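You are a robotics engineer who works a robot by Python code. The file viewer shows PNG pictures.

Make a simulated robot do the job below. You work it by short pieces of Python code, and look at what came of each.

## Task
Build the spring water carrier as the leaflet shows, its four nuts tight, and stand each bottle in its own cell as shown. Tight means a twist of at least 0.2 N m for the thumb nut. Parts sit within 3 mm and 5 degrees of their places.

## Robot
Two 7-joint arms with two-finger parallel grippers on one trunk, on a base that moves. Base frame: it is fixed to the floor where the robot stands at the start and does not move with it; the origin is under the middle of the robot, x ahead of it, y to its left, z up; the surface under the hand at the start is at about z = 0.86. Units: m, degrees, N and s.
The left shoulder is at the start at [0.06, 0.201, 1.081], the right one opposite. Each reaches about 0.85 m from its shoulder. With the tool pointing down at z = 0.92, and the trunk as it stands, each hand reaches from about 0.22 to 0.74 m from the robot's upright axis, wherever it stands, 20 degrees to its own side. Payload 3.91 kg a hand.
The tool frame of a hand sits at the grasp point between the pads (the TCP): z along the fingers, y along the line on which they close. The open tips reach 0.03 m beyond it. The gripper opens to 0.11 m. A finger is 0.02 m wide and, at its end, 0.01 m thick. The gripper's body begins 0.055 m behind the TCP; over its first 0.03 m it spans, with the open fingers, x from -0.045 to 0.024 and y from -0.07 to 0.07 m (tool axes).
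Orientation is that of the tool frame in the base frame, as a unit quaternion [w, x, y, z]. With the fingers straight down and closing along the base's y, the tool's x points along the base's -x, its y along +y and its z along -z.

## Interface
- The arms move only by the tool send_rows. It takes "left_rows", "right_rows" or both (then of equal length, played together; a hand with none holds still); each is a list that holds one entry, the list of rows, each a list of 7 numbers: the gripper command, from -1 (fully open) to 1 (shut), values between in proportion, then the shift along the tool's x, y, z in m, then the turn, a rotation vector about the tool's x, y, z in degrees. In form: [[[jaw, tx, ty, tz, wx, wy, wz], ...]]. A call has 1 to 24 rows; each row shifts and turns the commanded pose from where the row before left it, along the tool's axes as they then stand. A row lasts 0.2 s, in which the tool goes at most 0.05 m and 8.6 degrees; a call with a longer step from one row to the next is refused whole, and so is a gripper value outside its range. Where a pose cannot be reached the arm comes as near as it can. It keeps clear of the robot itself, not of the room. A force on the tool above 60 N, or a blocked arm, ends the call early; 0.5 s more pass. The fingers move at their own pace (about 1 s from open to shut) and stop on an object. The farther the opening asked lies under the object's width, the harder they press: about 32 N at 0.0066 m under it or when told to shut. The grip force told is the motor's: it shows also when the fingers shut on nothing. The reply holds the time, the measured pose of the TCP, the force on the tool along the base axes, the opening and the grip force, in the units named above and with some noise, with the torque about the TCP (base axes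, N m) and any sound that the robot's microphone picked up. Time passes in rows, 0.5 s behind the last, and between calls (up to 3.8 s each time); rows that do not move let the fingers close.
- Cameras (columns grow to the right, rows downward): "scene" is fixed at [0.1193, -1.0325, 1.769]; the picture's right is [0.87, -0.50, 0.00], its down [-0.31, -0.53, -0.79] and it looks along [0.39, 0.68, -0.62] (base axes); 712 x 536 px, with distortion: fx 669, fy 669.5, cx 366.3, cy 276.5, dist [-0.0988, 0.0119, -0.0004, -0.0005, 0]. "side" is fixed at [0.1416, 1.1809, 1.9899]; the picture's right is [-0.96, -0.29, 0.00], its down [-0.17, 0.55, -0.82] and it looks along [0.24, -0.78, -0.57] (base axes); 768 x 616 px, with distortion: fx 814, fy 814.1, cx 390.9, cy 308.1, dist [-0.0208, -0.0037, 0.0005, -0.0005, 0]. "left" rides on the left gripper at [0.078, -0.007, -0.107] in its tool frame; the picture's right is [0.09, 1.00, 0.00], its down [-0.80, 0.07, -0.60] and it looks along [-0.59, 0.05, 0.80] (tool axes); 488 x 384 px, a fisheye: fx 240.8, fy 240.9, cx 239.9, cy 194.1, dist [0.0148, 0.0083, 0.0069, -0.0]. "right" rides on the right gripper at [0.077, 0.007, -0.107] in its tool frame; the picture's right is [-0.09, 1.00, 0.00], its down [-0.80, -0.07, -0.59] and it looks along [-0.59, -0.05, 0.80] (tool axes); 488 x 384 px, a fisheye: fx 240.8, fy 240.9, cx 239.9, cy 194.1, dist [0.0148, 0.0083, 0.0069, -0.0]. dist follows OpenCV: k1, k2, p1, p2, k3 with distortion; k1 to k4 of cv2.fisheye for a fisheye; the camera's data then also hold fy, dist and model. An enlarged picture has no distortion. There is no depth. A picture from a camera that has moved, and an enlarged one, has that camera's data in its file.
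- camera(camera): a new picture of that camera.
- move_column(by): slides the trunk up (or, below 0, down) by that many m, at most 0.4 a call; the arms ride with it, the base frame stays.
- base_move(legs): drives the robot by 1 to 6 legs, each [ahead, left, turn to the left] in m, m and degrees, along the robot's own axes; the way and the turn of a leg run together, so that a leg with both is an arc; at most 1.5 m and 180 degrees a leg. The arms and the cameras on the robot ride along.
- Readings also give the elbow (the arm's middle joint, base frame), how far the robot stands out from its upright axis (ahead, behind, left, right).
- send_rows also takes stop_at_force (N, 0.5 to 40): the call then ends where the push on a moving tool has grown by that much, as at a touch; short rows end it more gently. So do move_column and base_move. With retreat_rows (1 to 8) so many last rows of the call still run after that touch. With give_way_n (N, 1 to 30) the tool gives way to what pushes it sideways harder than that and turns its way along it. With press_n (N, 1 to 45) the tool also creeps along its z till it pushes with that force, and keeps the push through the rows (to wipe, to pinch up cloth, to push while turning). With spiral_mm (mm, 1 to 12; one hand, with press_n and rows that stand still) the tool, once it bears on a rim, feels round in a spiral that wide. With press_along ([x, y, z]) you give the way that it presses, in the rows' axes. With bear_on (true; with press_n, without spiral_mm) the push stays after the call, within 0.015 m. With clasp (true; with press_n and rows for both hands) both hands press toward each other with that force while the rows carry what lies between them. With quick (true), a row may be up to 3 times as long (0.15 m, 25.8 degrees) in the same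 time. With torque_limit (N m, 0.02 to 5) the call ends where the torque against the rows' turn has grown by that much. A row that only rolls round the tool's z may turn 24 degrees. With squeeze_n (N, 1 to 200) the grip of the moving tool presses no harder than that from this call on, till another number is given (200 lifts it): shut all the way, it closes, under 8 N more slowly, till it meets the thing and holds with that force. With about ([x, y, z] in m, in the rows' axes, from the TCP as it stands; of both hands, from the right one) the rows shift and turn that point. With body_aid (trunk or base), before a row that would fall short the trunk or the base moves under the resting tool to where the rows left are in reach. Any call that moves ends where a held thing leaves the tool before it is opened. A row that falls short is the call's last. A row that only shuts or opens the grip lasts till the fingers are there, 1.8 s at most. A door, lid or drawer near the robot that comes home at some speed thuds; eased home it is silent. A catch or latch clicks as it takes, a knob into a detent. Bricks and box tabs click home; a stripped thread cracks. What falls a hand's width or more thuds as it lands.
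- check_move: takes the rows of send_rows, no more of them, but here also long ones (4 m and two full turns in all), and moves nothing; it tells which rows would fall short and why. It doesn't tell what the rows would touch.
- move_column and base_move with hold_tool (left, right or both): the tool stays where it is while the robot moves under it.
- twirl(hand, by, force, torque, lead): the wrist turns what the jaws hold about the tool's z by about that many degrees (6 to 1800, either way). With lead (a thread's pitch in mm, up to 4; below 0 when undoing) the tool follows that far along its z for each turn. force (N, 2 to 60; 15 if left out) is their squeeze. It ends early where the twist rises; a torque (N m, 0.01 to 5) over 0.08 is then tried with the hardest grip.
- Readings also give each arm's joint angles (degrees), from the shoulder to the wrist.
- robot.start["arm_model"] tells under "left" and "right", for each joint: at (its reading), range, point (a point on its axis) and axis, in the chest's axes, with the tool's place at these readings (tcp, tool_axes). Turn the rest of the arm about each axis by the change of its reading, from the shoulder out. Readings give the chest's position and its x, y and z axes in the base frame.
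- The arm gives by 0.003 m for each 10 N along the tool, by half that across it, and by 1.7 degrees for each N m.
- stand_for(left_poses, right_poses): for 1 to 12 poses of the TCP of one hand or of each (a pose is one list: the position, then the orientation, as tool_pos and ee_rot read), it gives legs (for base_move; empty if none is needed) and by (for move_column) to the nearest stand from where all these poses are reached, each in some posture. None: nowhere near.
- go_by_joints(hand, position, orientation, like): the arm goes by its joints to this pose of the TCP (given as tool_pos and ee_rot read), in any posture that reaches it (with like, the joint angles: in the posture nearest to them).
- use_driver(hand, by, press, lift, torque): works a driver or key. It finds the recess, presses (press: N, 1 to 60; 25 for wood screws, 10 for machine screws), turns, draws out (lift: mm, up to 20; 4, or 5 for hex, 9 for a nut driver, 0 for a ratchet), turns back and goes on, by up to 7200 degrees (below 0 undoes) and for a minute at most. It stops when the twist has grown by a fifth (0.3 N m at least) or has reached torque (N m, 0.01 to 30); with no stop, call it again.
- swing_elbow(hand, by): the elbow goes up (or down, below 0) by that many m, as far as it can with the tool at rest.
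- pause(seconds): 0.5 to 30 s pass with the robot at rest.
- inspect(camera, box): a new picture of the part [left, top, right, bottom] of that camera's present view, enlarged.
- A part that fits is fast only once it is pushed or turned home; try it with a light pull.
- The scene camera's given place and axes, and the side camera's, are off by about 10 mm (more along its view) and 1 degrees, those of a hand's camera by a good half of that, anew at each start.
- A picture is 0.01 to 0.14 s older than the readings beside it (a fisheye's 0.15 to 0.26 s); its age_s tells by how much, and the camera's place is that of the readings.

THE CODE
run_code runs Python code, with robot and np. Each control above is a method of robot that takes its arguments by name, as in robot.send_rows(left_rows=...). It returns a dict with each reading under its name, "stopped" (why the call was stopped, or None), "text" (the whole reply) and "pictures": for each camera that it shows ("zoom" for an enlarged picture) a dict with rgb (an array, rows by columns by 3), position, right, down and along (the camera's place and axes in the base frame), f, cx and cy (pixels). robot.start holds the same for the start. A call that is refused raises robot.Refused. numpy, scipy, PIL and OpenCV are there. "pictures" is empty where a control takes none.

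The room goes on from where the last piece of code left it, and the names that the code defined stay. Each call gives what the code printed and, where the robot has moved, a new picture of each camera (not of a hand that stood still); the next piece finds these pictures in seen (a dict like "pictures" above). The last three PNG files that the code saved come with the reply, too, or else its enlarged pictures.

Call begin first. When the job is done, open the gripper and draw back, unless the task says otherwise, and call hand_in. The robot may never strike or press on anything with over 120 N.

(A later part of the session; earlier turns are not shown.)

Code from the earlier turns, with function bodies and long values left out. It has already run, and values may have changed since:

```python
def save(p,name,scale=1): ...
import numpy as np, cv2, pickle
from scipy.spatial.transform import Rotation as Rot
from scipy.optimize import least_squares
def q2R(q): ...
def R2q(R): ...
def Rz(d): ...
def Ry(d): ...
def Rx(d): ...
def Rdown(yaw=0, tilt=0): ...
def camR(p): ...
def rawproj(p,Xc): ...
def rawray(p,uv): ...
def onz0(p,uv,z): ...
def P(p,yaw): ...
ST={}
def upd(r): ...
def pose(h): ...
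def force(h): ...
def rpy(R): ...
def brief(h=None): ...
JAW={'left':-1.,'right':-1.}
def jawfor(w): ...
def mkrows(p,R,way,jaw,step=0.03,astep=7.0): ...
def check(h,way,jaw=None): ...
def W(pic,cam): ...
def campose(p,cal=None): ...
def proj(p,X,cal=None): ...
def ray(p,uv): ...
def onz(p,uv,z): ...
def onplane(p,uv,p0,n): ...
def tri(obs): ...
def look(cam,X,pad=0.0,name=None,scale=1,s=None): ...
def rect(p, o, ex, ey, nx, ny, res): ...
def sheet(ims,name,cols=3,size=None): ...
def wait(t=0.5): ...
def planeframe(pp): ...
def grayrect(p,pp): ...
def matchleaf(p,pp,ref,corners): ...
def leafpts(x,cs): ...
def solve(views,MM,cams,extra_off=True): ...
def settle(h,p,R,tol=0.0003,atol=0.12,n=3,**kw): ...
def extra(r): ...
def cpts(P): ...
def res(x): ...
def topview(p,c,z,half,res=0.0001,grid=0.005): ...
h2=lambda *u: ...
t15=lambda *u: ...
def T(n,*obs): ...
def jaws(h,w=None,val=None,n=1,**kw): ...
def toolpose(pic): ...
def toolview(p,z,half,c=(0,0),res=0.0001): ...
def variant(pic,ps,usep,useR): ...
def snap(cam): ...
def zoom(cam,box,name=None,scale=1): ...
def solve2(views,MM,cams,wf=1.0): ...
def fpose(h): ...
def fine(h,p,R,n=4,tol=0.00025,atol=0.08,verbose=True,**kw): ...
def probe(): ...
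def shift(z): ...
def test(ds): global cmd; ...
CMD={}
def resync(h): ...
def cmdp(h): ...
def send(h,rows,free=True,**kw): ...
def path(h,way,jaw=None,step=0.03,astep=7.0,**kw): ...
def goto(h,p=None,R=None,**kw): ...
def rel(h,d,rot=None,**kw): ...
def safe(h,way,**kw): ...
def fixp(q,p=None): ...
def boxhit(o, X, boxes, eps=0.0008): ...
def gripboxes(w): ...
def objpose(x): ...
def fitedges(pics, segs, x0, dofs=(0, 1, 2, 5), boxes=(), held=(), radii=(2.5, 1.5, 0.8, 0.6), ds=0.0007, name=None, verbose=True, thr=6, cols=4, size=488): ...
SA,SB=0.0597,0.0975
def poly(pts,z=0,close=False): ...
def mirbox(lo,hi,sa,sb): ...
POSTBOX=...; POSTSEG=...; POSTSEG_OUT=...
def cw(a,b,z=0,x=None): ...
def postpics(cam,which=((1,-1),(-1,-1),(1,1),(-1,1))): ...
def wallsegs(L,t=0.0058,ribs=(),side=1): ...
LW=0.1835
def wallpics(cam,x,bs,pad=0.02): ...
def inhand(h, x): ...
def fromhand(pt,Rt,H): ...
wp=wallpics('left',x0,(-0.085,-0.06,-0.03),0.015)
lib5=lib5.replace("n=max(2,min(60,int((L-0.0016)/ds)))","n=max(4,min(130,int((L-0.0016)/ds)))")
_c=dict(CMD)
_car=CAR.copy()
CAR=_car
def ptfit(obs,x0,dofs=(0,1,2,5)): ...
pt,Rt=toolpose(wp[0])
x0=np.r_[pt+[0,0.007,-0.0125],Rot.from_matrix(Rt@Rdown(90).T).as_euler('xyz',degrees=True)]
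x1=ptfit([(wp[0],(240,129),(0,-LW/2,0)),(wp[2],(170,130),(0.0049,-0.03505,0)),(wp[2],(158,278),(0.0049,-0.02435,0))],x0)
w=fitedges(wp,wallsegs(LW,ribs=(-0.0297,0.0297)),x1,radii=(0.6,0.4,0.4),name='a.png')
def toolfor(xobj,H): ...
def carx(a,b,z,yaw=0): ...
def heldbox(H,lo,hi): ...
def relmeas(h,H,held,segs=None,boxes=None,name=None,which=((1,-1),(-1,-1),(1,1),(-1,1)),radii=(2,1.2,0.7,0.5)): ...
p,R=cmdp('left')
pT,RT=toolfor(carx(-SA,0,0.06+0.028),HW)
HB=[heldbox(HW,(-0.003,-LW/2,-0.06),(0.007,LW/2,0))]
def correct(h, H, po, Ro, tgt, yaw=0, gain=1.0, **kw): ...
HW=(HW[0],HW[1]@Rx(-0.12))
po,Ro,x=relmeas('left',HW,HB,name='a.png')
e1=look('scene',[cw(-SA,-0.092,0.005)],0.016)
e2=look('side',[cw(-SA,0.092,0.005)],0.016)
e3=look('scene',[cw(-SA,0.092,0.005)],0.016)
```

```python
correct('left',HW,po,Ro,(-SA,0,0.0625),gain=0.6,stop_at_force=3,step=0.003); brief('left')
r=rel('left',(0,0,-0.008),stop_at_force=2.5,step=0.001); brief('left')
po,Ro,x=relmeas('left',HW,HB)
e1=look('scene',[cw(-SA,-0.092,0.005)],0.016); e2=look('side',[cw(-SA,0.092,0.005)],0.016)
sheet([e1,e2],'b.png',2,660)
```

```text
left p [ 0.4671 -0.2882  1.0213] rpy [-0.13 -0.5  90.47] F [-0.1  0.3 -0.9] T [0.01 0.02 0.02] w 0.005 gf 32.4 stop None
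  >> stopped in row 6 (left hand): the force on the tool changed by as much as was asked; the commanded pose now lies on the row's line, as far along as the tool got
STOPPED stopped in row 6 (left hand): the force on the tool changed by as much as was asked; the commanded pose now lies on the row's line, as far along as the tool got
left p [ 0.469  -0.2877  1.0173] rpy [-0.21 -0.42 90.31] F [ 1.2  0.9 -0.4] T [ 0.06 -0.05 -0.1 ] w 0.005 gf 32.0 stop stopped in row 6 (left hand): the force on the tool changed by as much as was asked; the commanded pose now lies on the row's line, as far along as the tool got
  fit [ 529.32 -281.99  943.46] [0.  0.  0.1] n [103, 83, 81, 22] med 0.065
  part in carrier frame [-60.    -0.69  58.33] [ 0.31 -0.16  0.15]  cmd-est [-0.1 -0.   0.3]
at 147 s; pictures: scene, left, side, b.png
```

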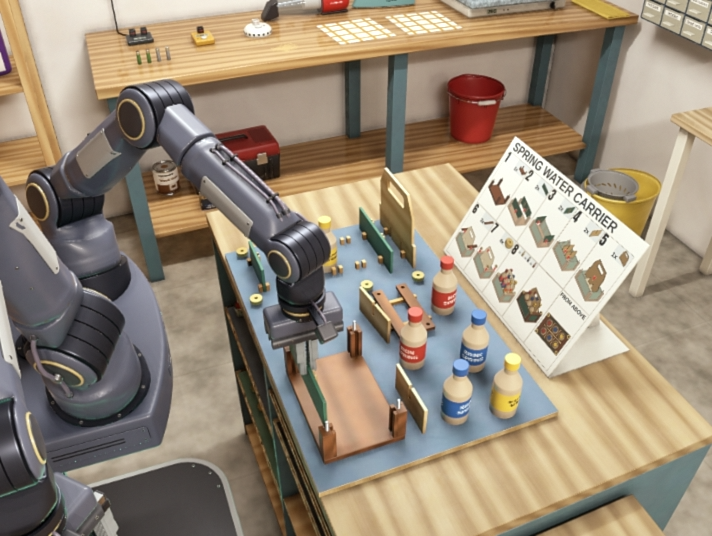

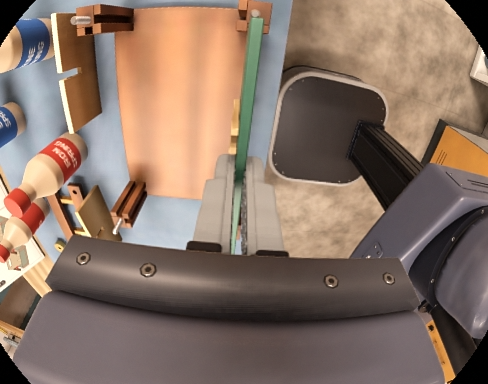

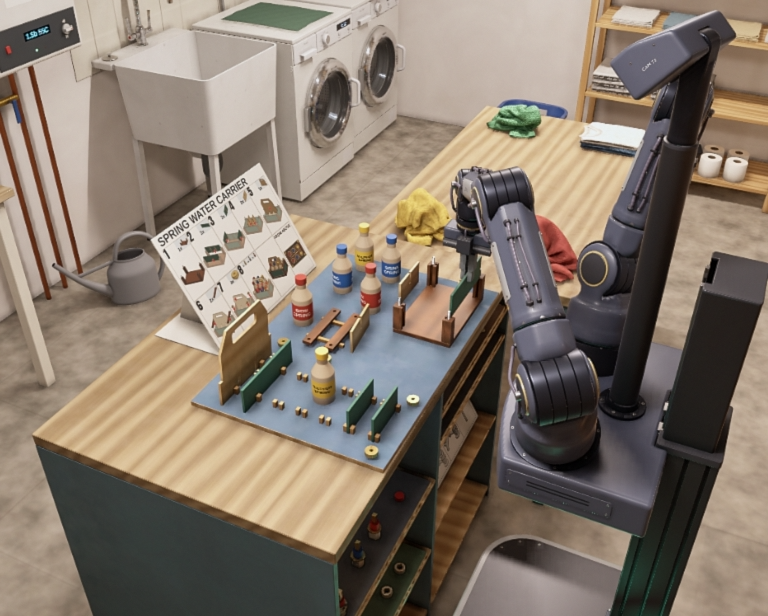

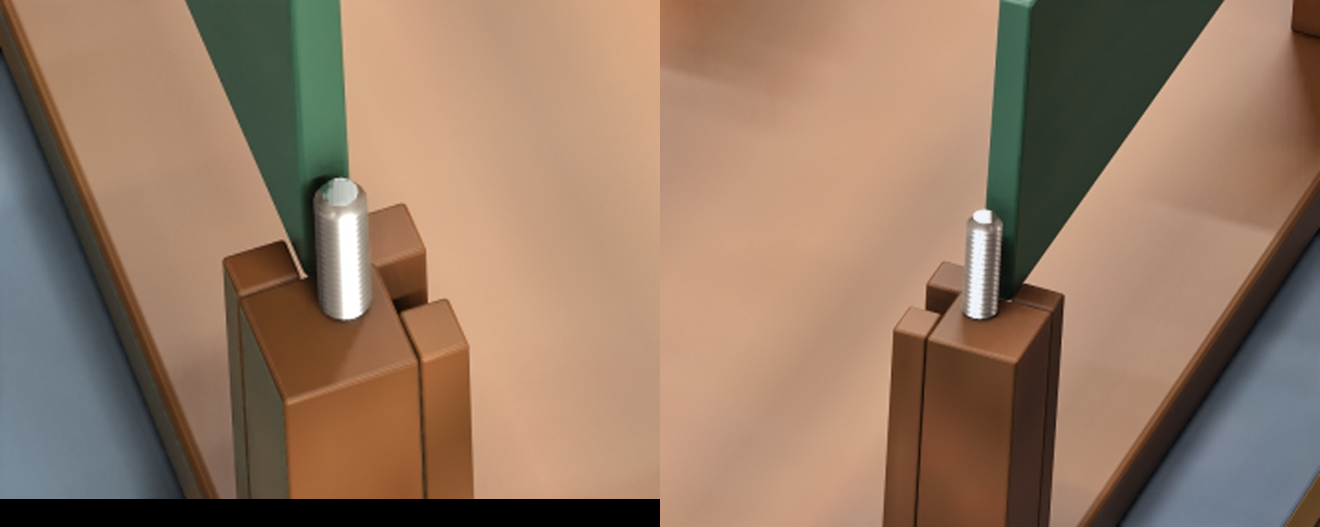

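```python
import re
def send(h,rows,free=True,**kw):
    r=upd(robot.send_rows(**{h+'_rows':[rows]},**kw)); JAW[h]=rows[-1][0]
    if not r['stopped']: extra(r)
    p,R,n=CMD[h]; moved=False; pm,Rm=pose(h); special=any(k in kw for k in('press_n','give_way_n','about','retreat_rows'))
    m=re.search(r'stopped in row (\d+)',r['stopped'] or '')
    if m and "row's line" in r['stopped'] and not special:
        k=int(m.group(1))
        for row in rows[:k]:
            dv=R@np.array(row[1:4]); p=p+dv; R=R@Rot.from_rotvec(np.radians(row[4:7])).as_matrix()
        if np.linalg.norm(dv)>1e-6: u=dv/np.linalg.norm(dv); p=p+u*((pm-p)@u)
        CMD[h]=[p,R,n]
        if np.linalg.norm(pm-p)>0.004 or Rot.from_matrix(Rm@R.T).magnitude()>0.02: resync(h)
        return r
    for row in rows:
        p=p+R@np.array(row[1:4]); R=R@Rot.from_rotvec(np.radians(row[4:7])).as_matrix(); moved|=bool(np.abs(row[1:]).max()>1e-4)
    e=pm-p; a=Rot.from_matrix(Rm@R.T).as_rotvec()
    if r['stopped'] or special or np.linalg.norm(e)>0.004 or np.linalg.norm(a)>0.02:
        if not r['stopped'] and not special: print('  resync',(e*1000).round(1),np.degrees(a).round(2))
        resync(h)
    elif free and moved:
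        g=max(1/(n+1),0.2); CMD[h]=[p+g*e,Rot.from_rotvec(g*a).as_matrix()@R,n+1]
    else: CMD[h]=[p,R,n]
    return r
def brief(h=None):
    for k in ([h] if h else ['left','right']):
        p,R=pose(k); F,T=force(k)
        print(k,'p',p,'rpy',rpy(R).round(2),'F',F.round(1),'T',T.round(2),'w',ST[k+'_gripper_width'],'gf',ST[k+'_finger_force'])
rel('left',(0.0004,0.0003,0),rot=Rz(-0.15),free=False); brief('left')
r=rel('left',(0,0,-0.010),stop_at_force=4,step=0.001,free=False); brief('left')
po,Ro,x=relmeas('left',HW,HB)
e1=look('scene',[cw(-SA,-0.092,0.005)],0.016); e2=look('side',[cw(-SA,0.092,0.005)],0.016)
sheet([e1,e2],'b.png',2,660)
```

```text
left p [ 0.4688 -0.2868  1.0188] rpy [ 0.01 -0.16 90.39] F [-0.6 -0.8  0.8] T [-0.09  0.04 -0.06] w 0.005 gf 32.0
left p [ 0.4694 -0.2863  1.0084] rpy [ 0.02 -0.32 90.39] F [-0.2 -1.2  0.3] T [-0.04  0.04 -0.06] w 0.005 gf 31.9
  fit [ 528.78 -281.14  944.39] [0.   0.   0.16] n [102, 58, 57, 5] med 0.081
  part in carrier frame [-59.49   0.07  49.01] [0.28 0.02 0.18]  cmd-est [ 0.3 -1.3 -1.3]
at 151 s; pictures: scene, left, side, b.png
```

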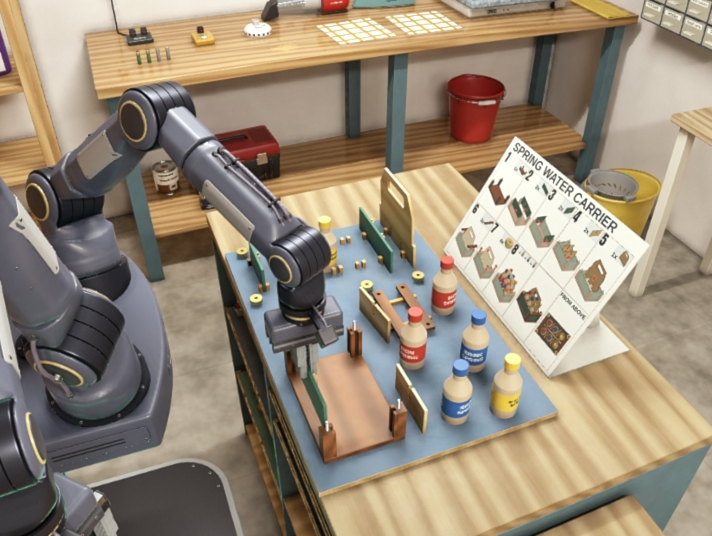

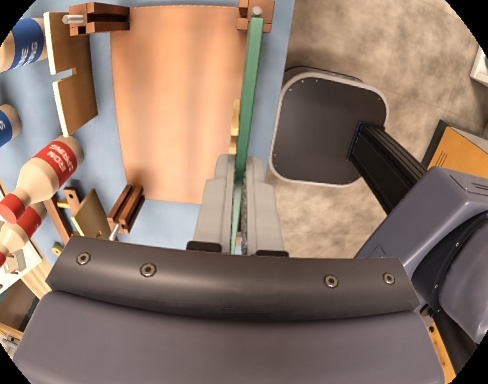

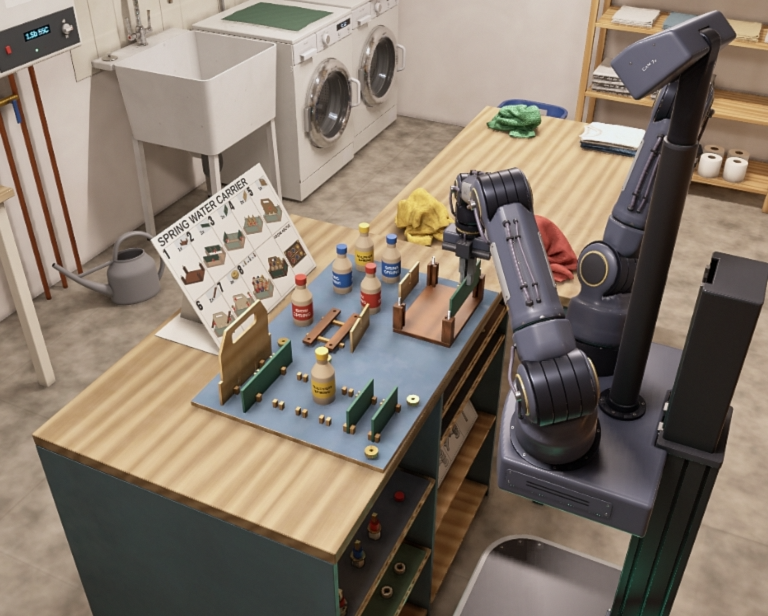

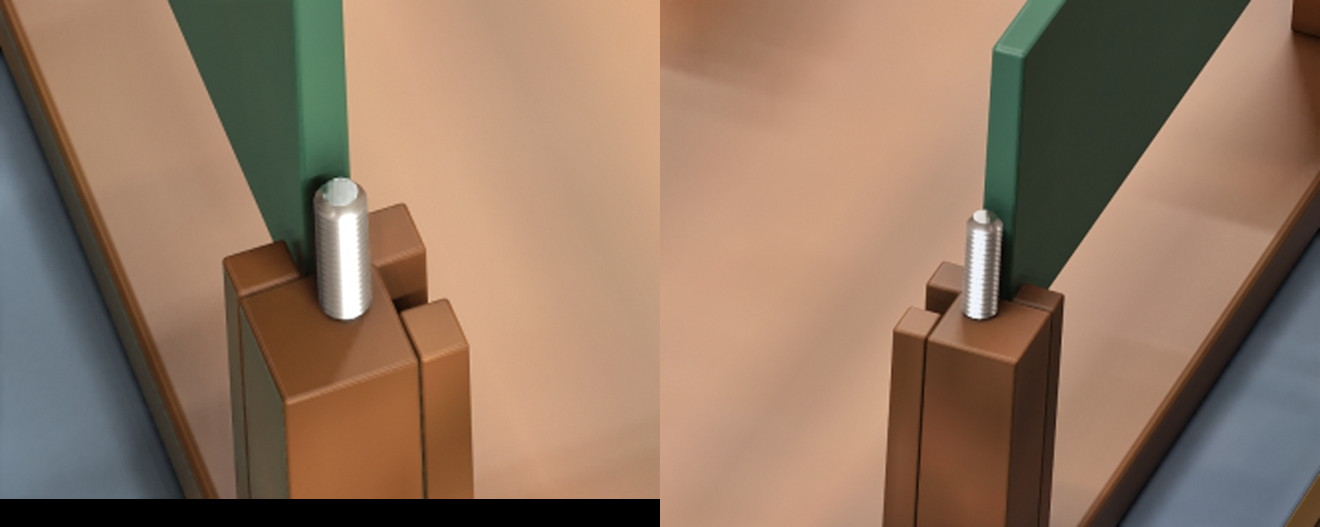

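```python
rel('left',(0,-0.0003,-0.02),rot=Rz(-0.1)@Rx(-0.15),stop_at_force=6,step=0.003,free=False); brief('left')
r=rel('left',(0,0,-0.034),stop_at_force=6,step=0.002,free=False); brief('left')
po,Ro,x=relmeas('left',HW,HB)
e1=look('scene',[cw(-SA,-0.07,-0.03)],0.035); e2=look('side',[cw(-SA,0.07,-0.03)],0.035)
sheet([e1,e2],'b.png',2,760)
```

```text
left p [ 0.4692 -0.2874  0.9871] rpy [-0.05 -0.41 90.39] F [-0.3  0.4  1.1] T [0.01 0.03 0.  ] w 0.005 gf 32.4
STOPPED stopped in row 17 (left hand): the force on the tool changed by as much as was asked; the commanded pose now lies on the row's line, as far along as the tool got
left p [ 0.4701 -0.2868  0.9588] rpy [ 0.09 -0.08 90.31] F [ 0.3 -0.4 -0.1] T [ 0.07 -0.02 -0.04] w 0.005 gf 31.9
  fit [ 530.09 -282.67  942.81] [0.   0.   0.28] n [102] med 0.037
  part in carrier frame [-60.3    0.72   0.74] [-0.11  0.09 -0.04]  cmd-est [-0.2 -0.7  0. ]
at 157 s; pictures: scene, left, side, b.png
```

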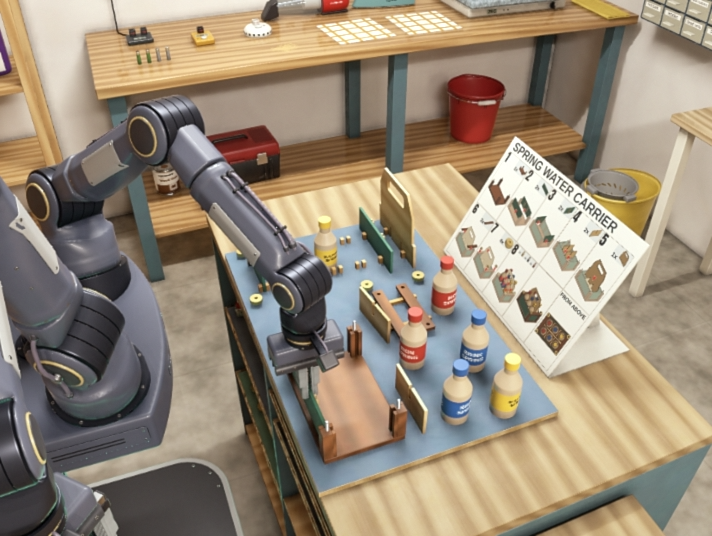

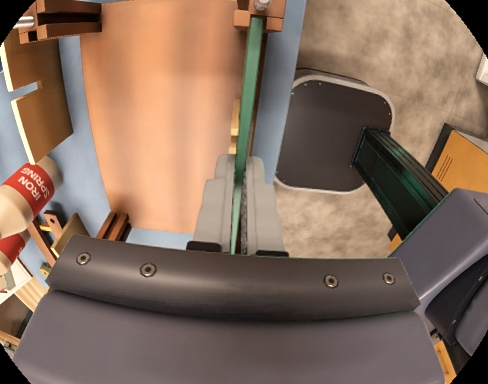

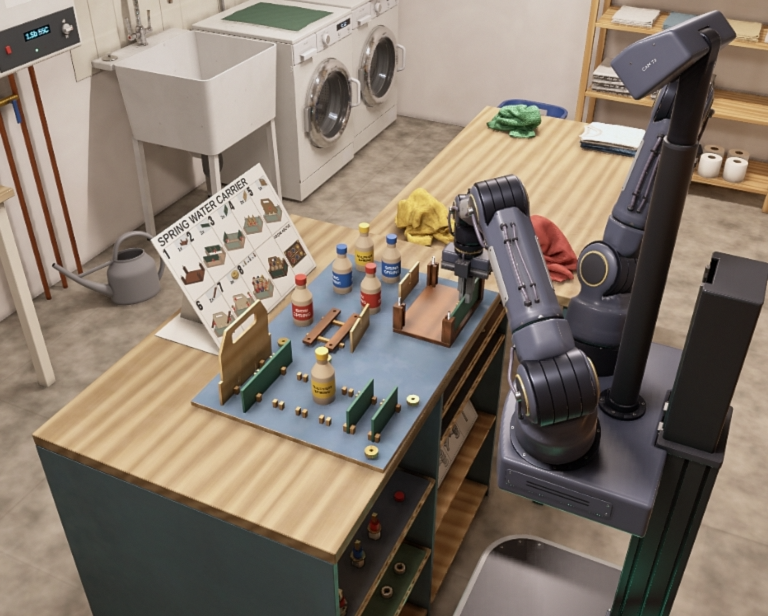

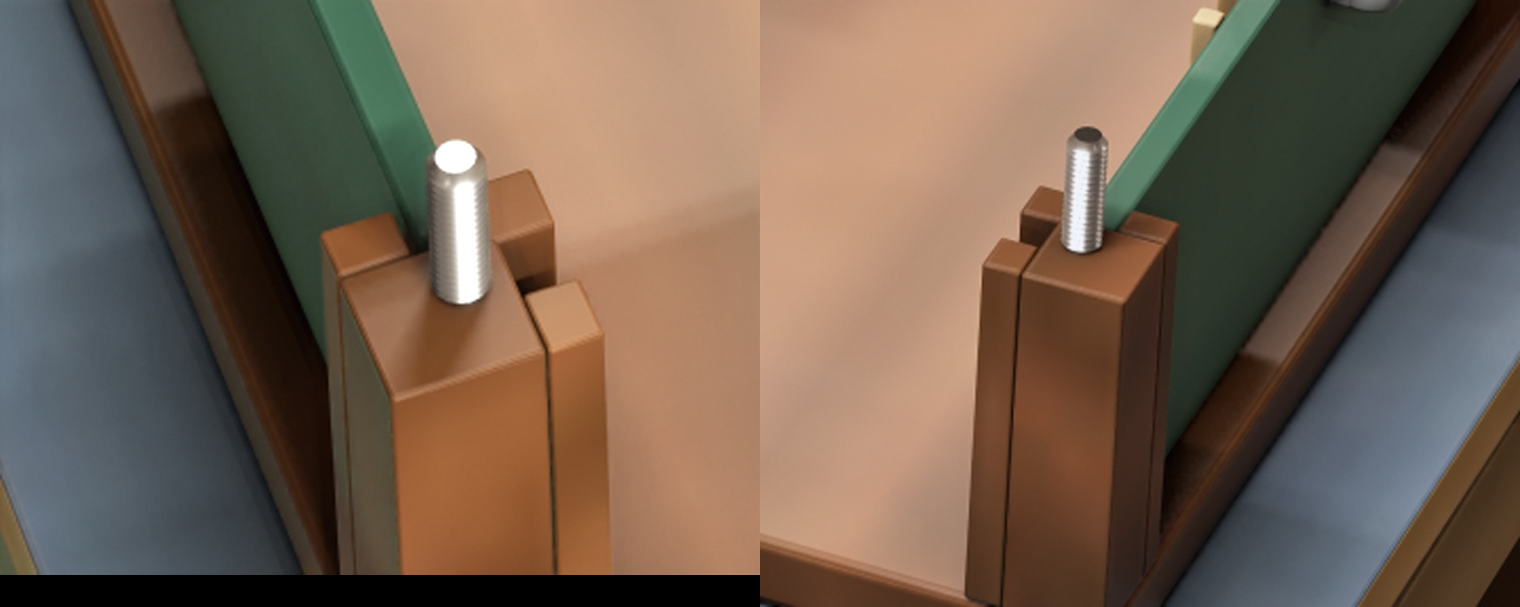

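```python
jaws('left',0.024); brief('left')
rel('left',(0,0,0.04),step=0.01,stop_at_force=5)
safe('left',[((0.48,-0.287,1.06),Rdown(90)),((0.60,-0.33,1.06),Rdown(90))]); wait()
s6=snap('left')
d1=look('left',[(0.607,-0.393,0.932)],0.016,s=s6); d2=look('left',[(0.607,-0.283,0.932)],0.016,s=s6); d3=look('left',[(0.607,-0.338,0.932)],0.016,s=s6)
sheet([topview(d2,(0.607,-0.283),0.932,0.016,0.00006),topview(d3,(0.607,-0.338),0.932,0.016,0.00006),topview(d1,(0.607,-0.393),0.932,0.016,0.00006)],'a.png',3)
x=fitedges(postpics('left'),POSTSEG_OUT,CAR,boxes=POSTBOX,name='b.png')
```

```text
left p [ 0.469  -0.2874  0.96  ] rpy [ 0.17 -0.15 90.31] F [ 0.5 -0.8 -0.3] T [ 0.   -0.03 -0.01] w 0.0238 gf 0.0
Traceback (most recent call last):
  File "code40", line 4, in <module>
    safe('left',[((0.48,-0.287,1.06),Rdown(90)),((0.60,-0.33,1.06),Rdown(90))]); wait()
    ~~~~^^^^^^^^^^^^^^^^^^^^^^^^^^^^^^^^^^^^^^^^^^^^^^^^^^^^^^^^^^^^^^^^^^^^^^^
Exception: left hand would fall short: row 2 (row 2: joint 4 at its end (1 is at the shoulder); short by 0.034 m and 0.0 degrees; no clear posture reaches the last pose from here; it does with the base 0.071 m ahead and -0.071 to the left; it does with the tool turned by [-24.0, -18.0, 0.0] degrees about the base axes; with body_aid the robot looks for a place from which the rows are in reach)
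at 160 s; pictures: scene, left, side
```

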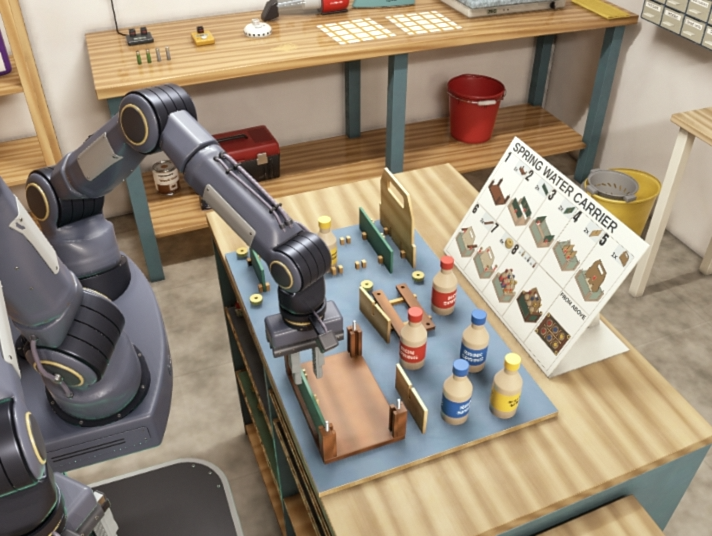

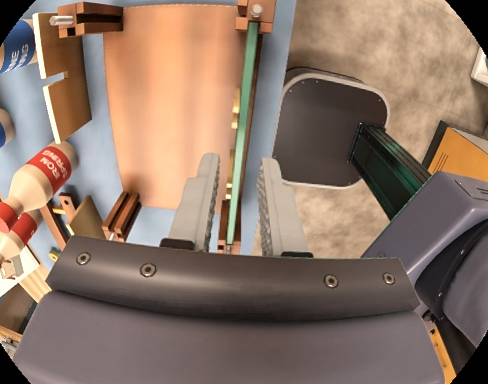

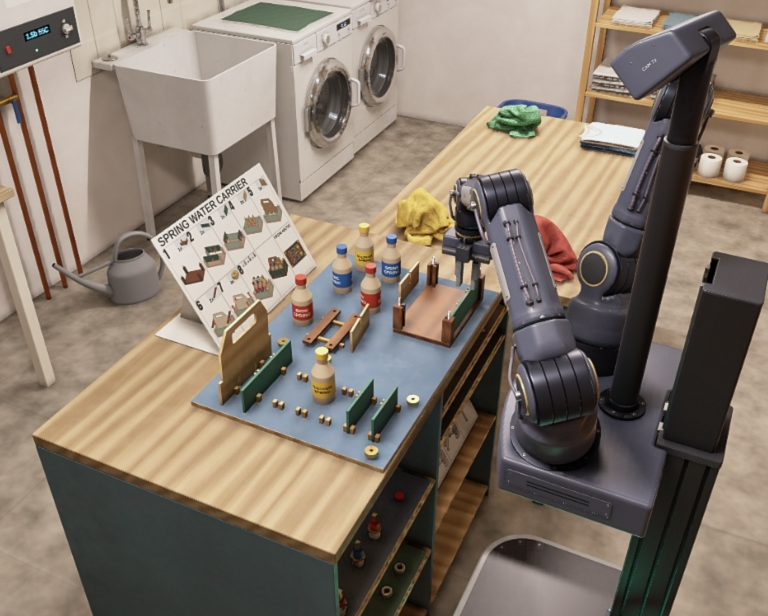

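```python
safe('left',[((0.47,-0.287,1.07),Rdown(90)),((0.385,-0.05,1.07),Rdown(90))]); wait()
s6=snap('left'); z6=zoom('left',[150,0,330,160],'a.png',2); print(campose(z6)[0],ST['robot x, y, heading'])
```

```text
[ 0.3899 -0.1283  1.1705] [0.0853, -0.0549, -8.5]
at 163 s; pictures: scene, left, side, a.png
```

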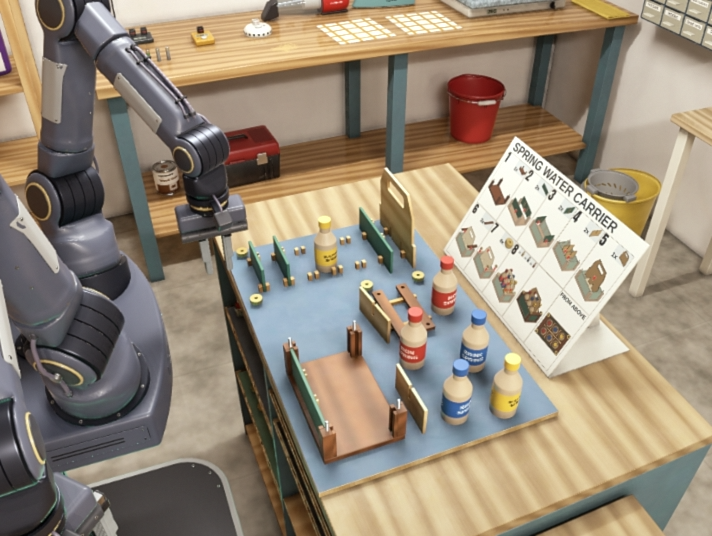

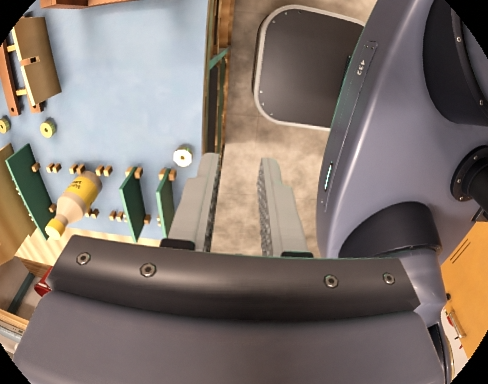

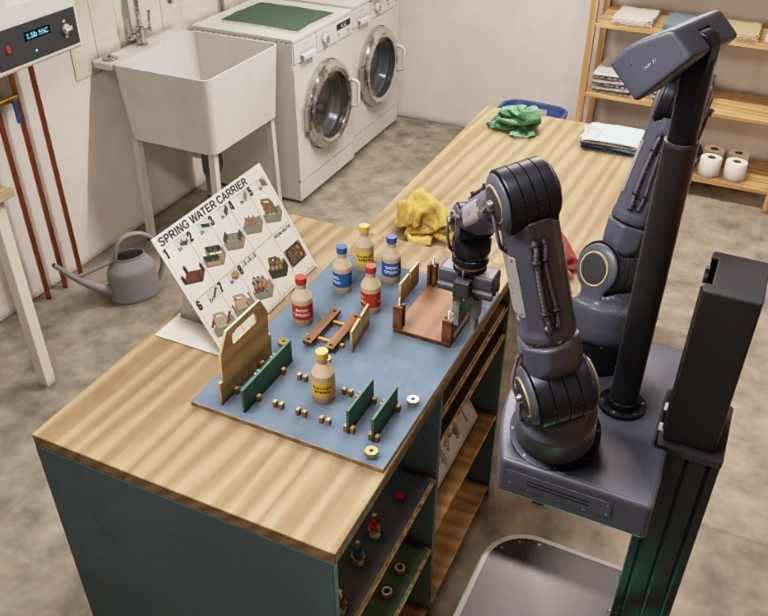

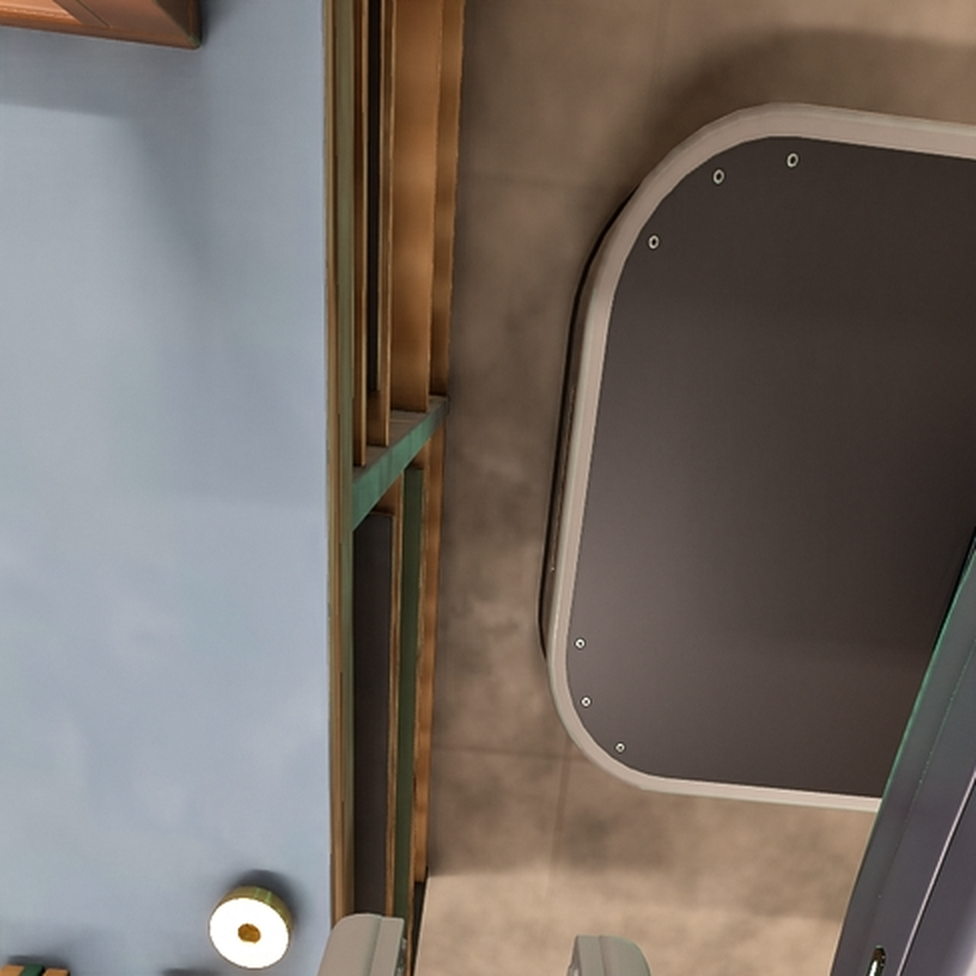

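```python
print('bench foot',onz(z6,h2(449,405),0.0),'bench top',onz(z6,h2(352,500),0.84))
for z in(0.1,0.2,0.3): print('base front',onz(z6,h2(558,450),z),onz(z6,h2(780,103),z))
```

```text
bench foot [ 0.4349 -0.0817  0.    ] bench top [ 0.4293 -0.0897  0.84  ]
base front [ 0.3285 -0.0611  0.1   ] [ 0.1873 -0.3033  0.1   ]
base front [ 0.3343 -0.0674  0.2   ] [ 0.2063 -0.2869  0.2   ]
base front [ 0.34   -0.0737  0.3   ] [ 0.2252 -0.2706  0.3   ]
at 163 s; pictures: none, as the robot has not moved
```

```python
safe('left',[((0.46,-0.1,1.08),Rdown(90))])
r=upd(robot.base_move(legs=[[0.055,-0.05,0]])); extra(r); print(r['stopped'],ST['robot x, y, heading']); resync('left'); resync('right'); brief()
safe('left',[((0.58,-0.32,1.06),Rdown(90))]); wait(); brief('left')
s6=snap('left')
d1=look('left',[(0.607,-0.393,0.932)],0.016,s=s6); d2=look('left',[(0.607,-0.283,0.932)],0.016,s=s6); d3=look('left',[(0.607,-0.338,0.932)],0.016,s=s6)
sheet([topview(d2,(0.607,-0.283),0.932,0.016,0.00006),topview(d3,(0.607,-0.338),0.932,0.016,0.00006),topview(d1,(0.607,-0.393),0.932,0.016,0.00006)],'a.png',3)
x=fitedges(postpics('left'),POSTSEG_OUT,CAR,boxes=POSTBOX,name='b.png',radii=(4,2.5,1.5,0.8,0.6))
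```

```text
None [0.1297, -0.1107, -8.4]
left p [ 0.5182 -0.1494  1.079 ] rpy [ 0.17 -0.15 89.74] F [-0.6 -0.6 -1.3] T [ 0.03  0.01 -0.01] w 0.0238 gf 0.1
right p [ 0.1796 -0.6713  1.1475] rpy [  0.05  -0.1  -44.99] F [-0.6 -0.3 -0.3] T [0.01 0.01 0.01] w 0.1101 gf 0.1
left p [ 0.5798 -0.3195  1.0613] rpy [ 0.09 -0.07 89.74] F [ 0.9 -0.1 -0.2] T [-0.    0.03  0.02] w 0.0238 gf 0.1
  fit [ 528.6  -282.77  944.24] [0.  0.  0.1] n [90, 77, 80, 55] med 0.079
at 168 s; pictures: scene, right, left, side, a.png, b.png
```

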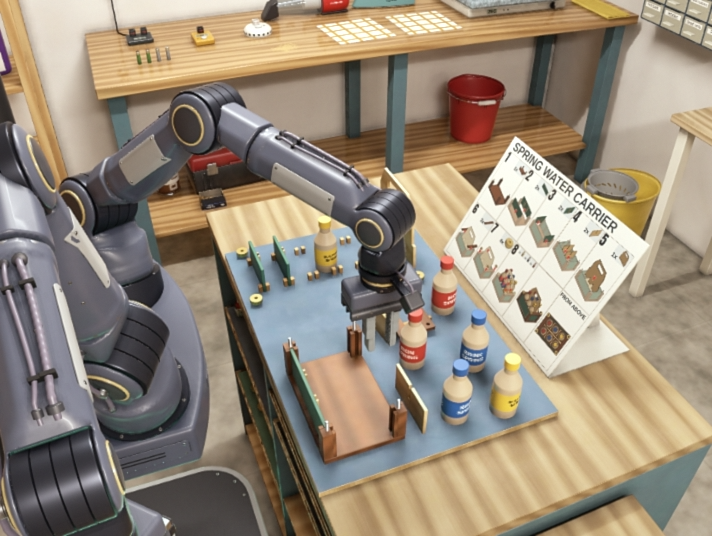

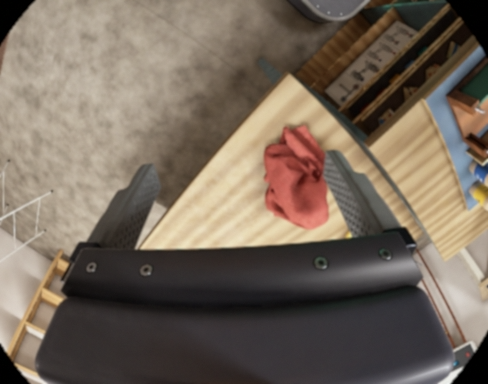

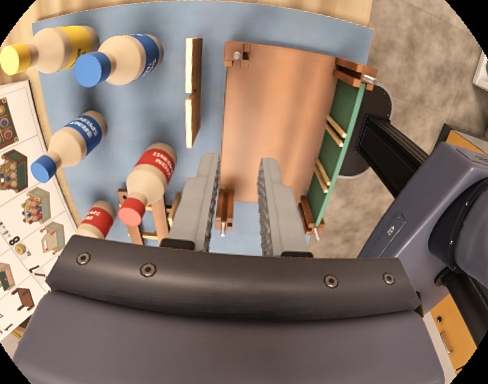

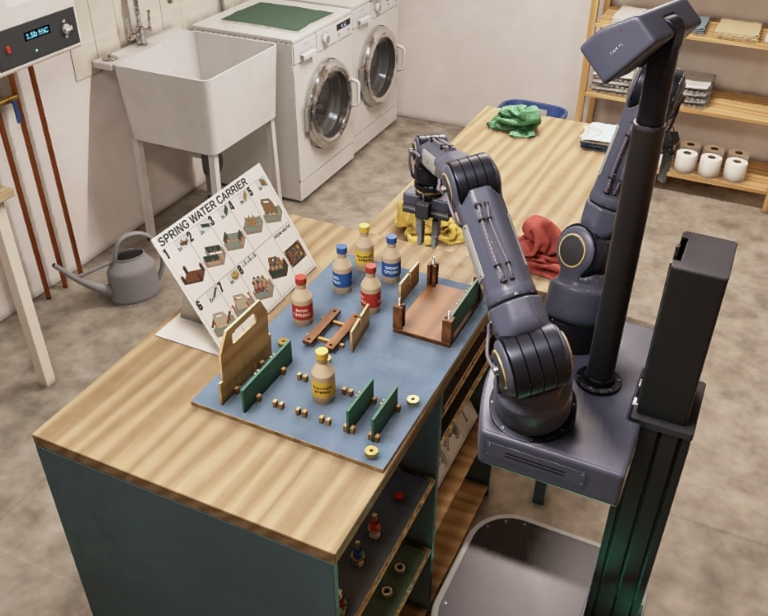

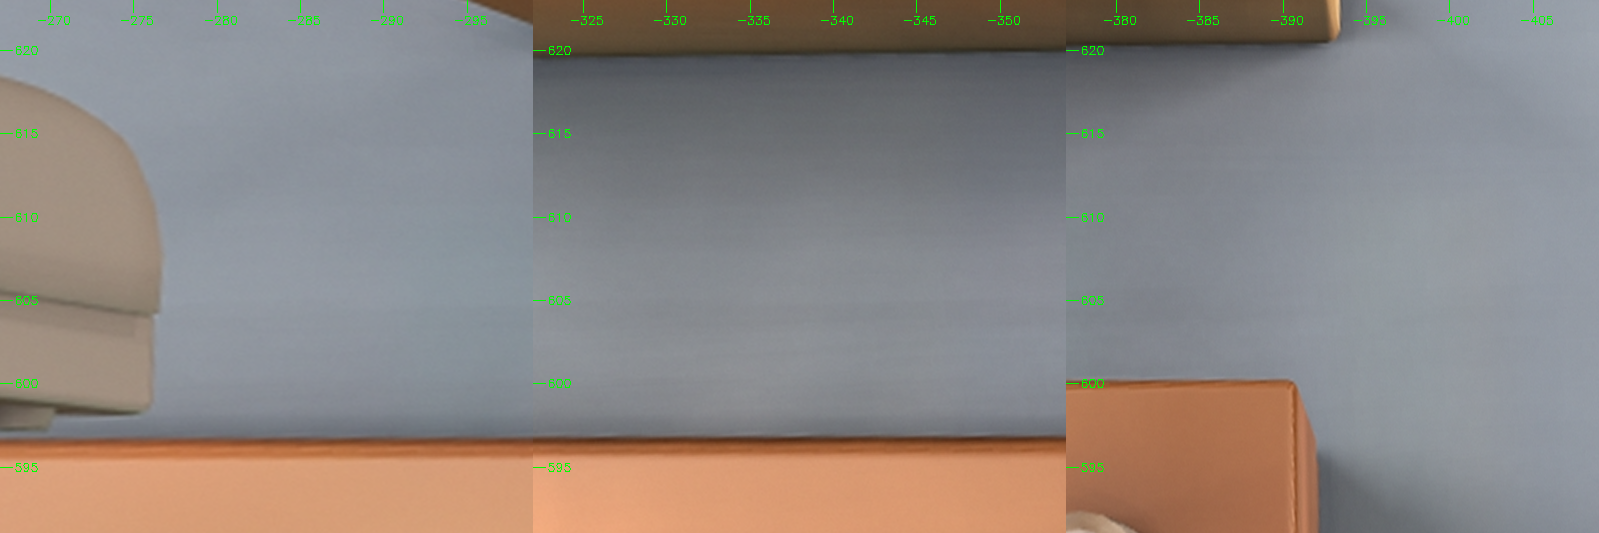

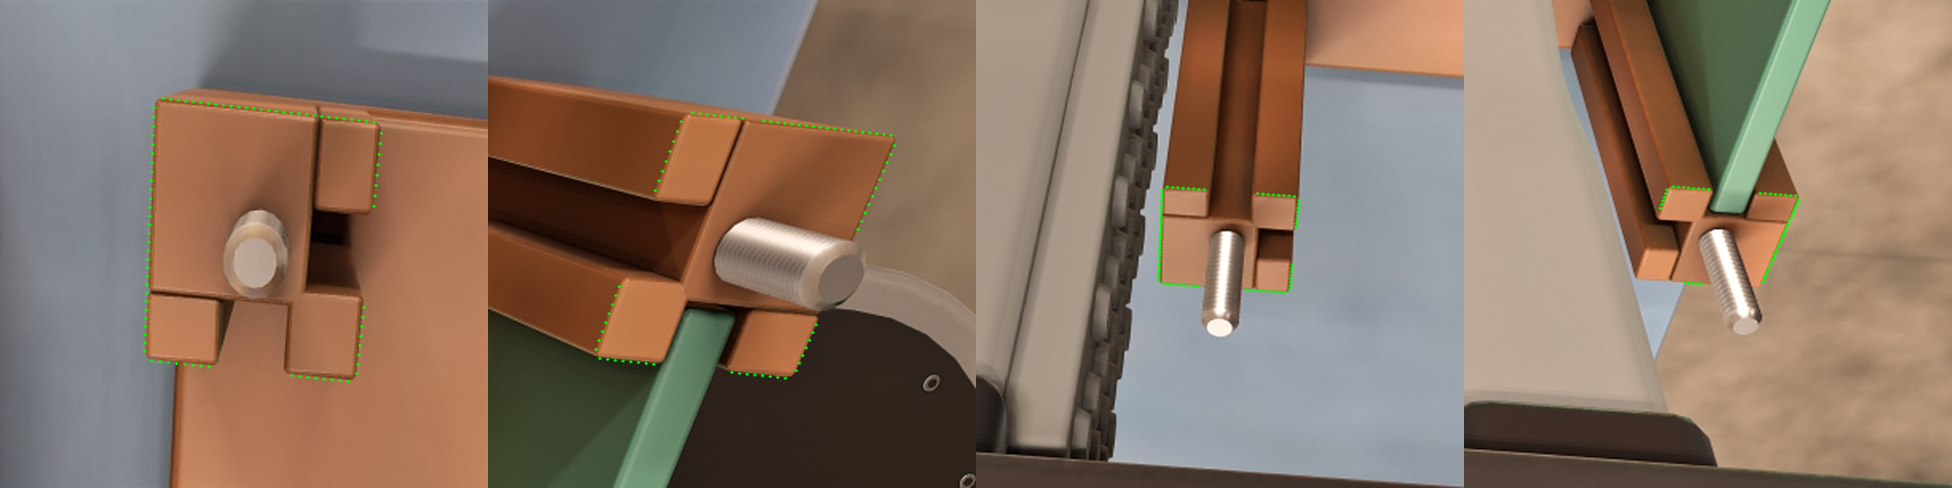

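```python
CAR=np.array([0.5292,-0.2823,0.9443,0,0,0.14])
safe('left',[((0.58,-0.2,1.11),Rdown(90)),((0.68,0.0,1.12),Rdown(0)),((0.72,0.12,1.11),Rdown(-90)),((0.735,0.12,1.08),Rdown(-90))]); wait(); brief('left')
x0=[0.7522,0.1133,0.932,0,0,0.2]
wp=wallpics('left',x0,(-0.085,-0.03,0.03,0.085))
w2=fitedges(wp,wallsegs(LW,ribs=(-0.0297,0.0297)),x0,name='a.png')
s7=snap('left'); h1=look('left',[(0.807,0.169,1.029)],0.015,s=s7); h2_=look('scene',[(0.807,0.169,1.029)],0.02); h3=look('side',[(0.807,0.169,1.029)],0.02)
sheet([h1,h2_,h3],'b.png',3,640)
```

```text
left p [0.7315 0.1208 1.0789] rpy [  0.07   0.09 -89.78] F [-0.2 -0.1 -0.5] T [-0.    0.01  0.  ] w 0.0238 gf 0.1
  fit [751.73 112.78 932.07] [0.   0.   0.33] n [78, 131, 104, 44] med 0.201
at 177 s; pictures: scene, left, side, a.png, b.png
```

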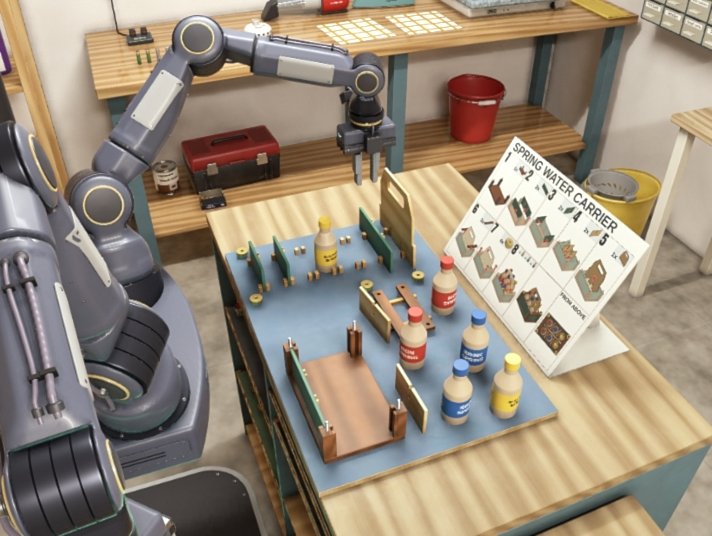

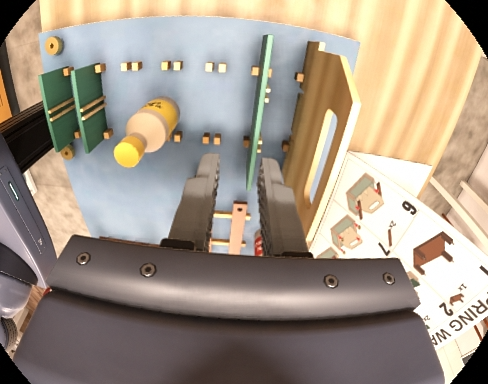

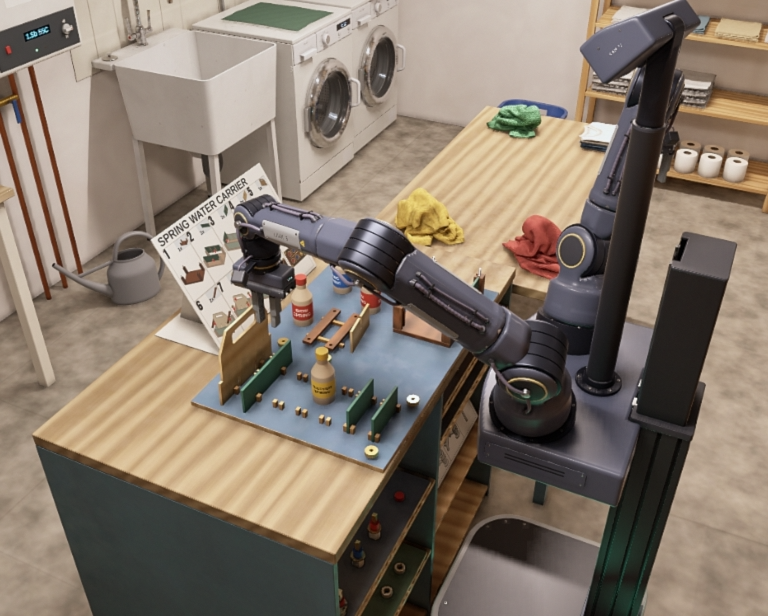

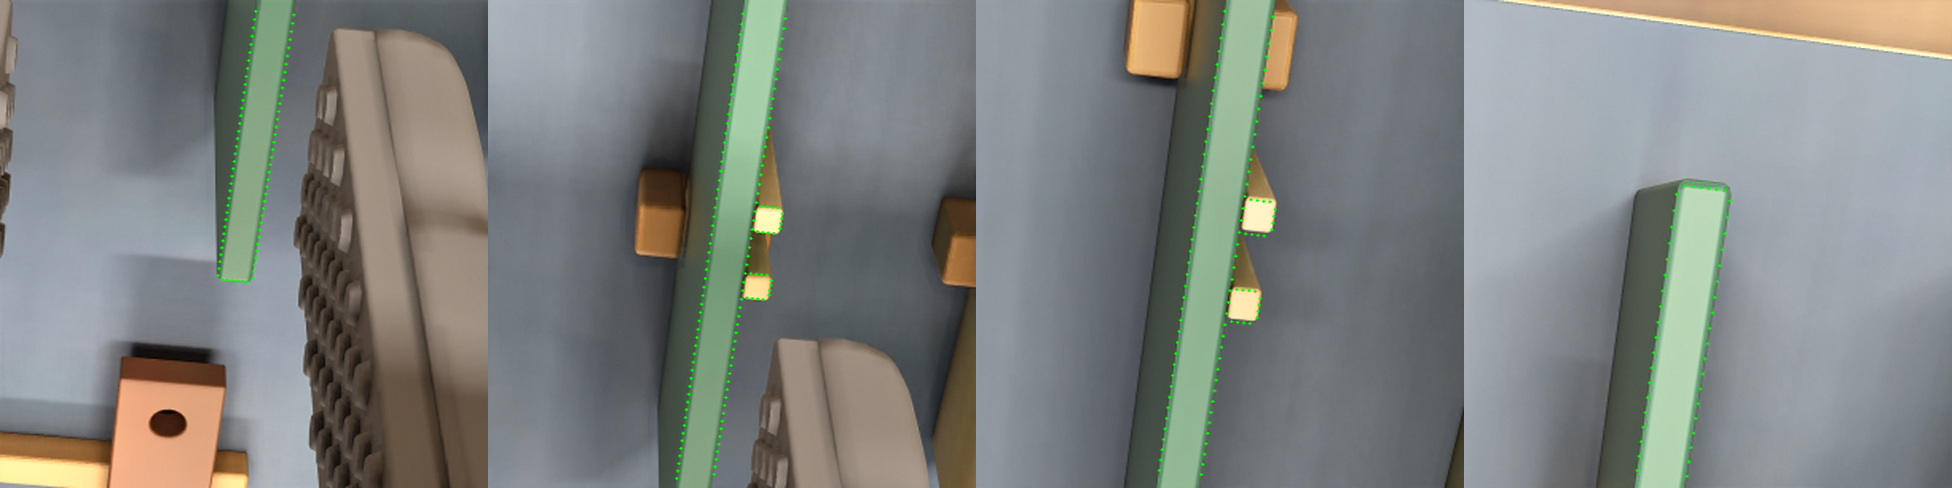

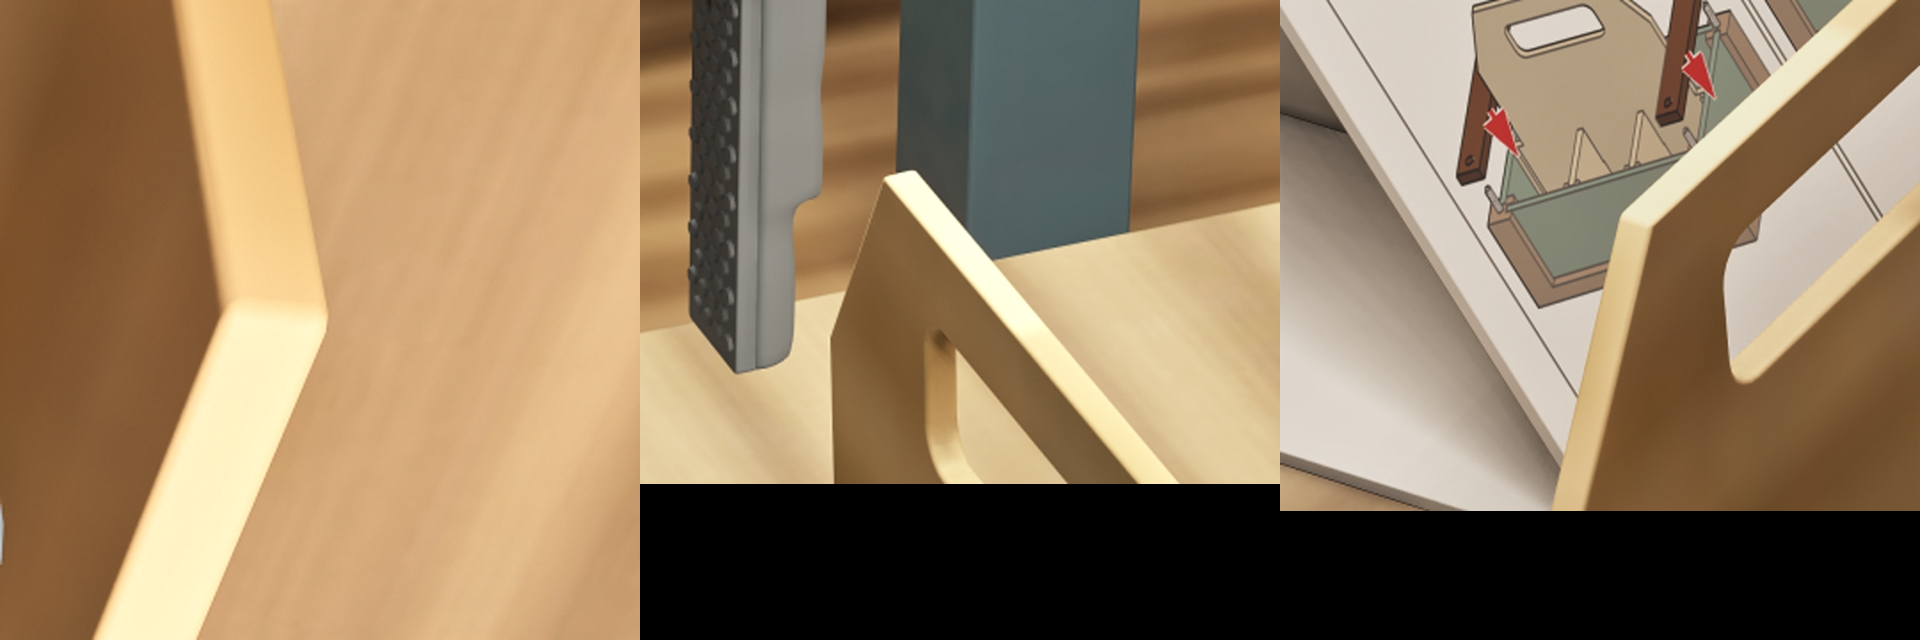

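```python
T('handle top near corner',(h1,np.array((221,308))*488/640),(h2_,np.array((884-640,177))*712/640),(h3,np.array((1652-1280,224))*768/640))
print(ST['left_joint angles'],cmdp('left')[0],ST['trunk travel left (down, up)'])
lean=-3.0
Rg=Ry(lean)@Rdown(-90+0.3); foot=np.array([0.7520,0.1132+0.006,0.873]); ax=-Rg[:,2]
G=foot+ax*(0.059+0.013); print(G,'housing corner',G+Rg@[0,0.055,-0.055],G+Rg@[0,0.055,-0.1])
print(check('left',[(G+ax*0.12,Rg),(G,Rg)]))
```

```text
handle top near corner [0.7944 0.1728 1.0418] [0.22, 0.15, 0.37]
[9.4, 45.2, 26.8, 65.8, -39.1, 79.5, -69.0] [0.7336 0.1207 1.0793] [-0.575, 0.015]
[0.7482 0.1192 0.9449] housing corner [0.8003 0.1195 1.0027] [0.7979 0.1195 1.0476]
every row is in reach
at 177 s; pictures: scene, side
```

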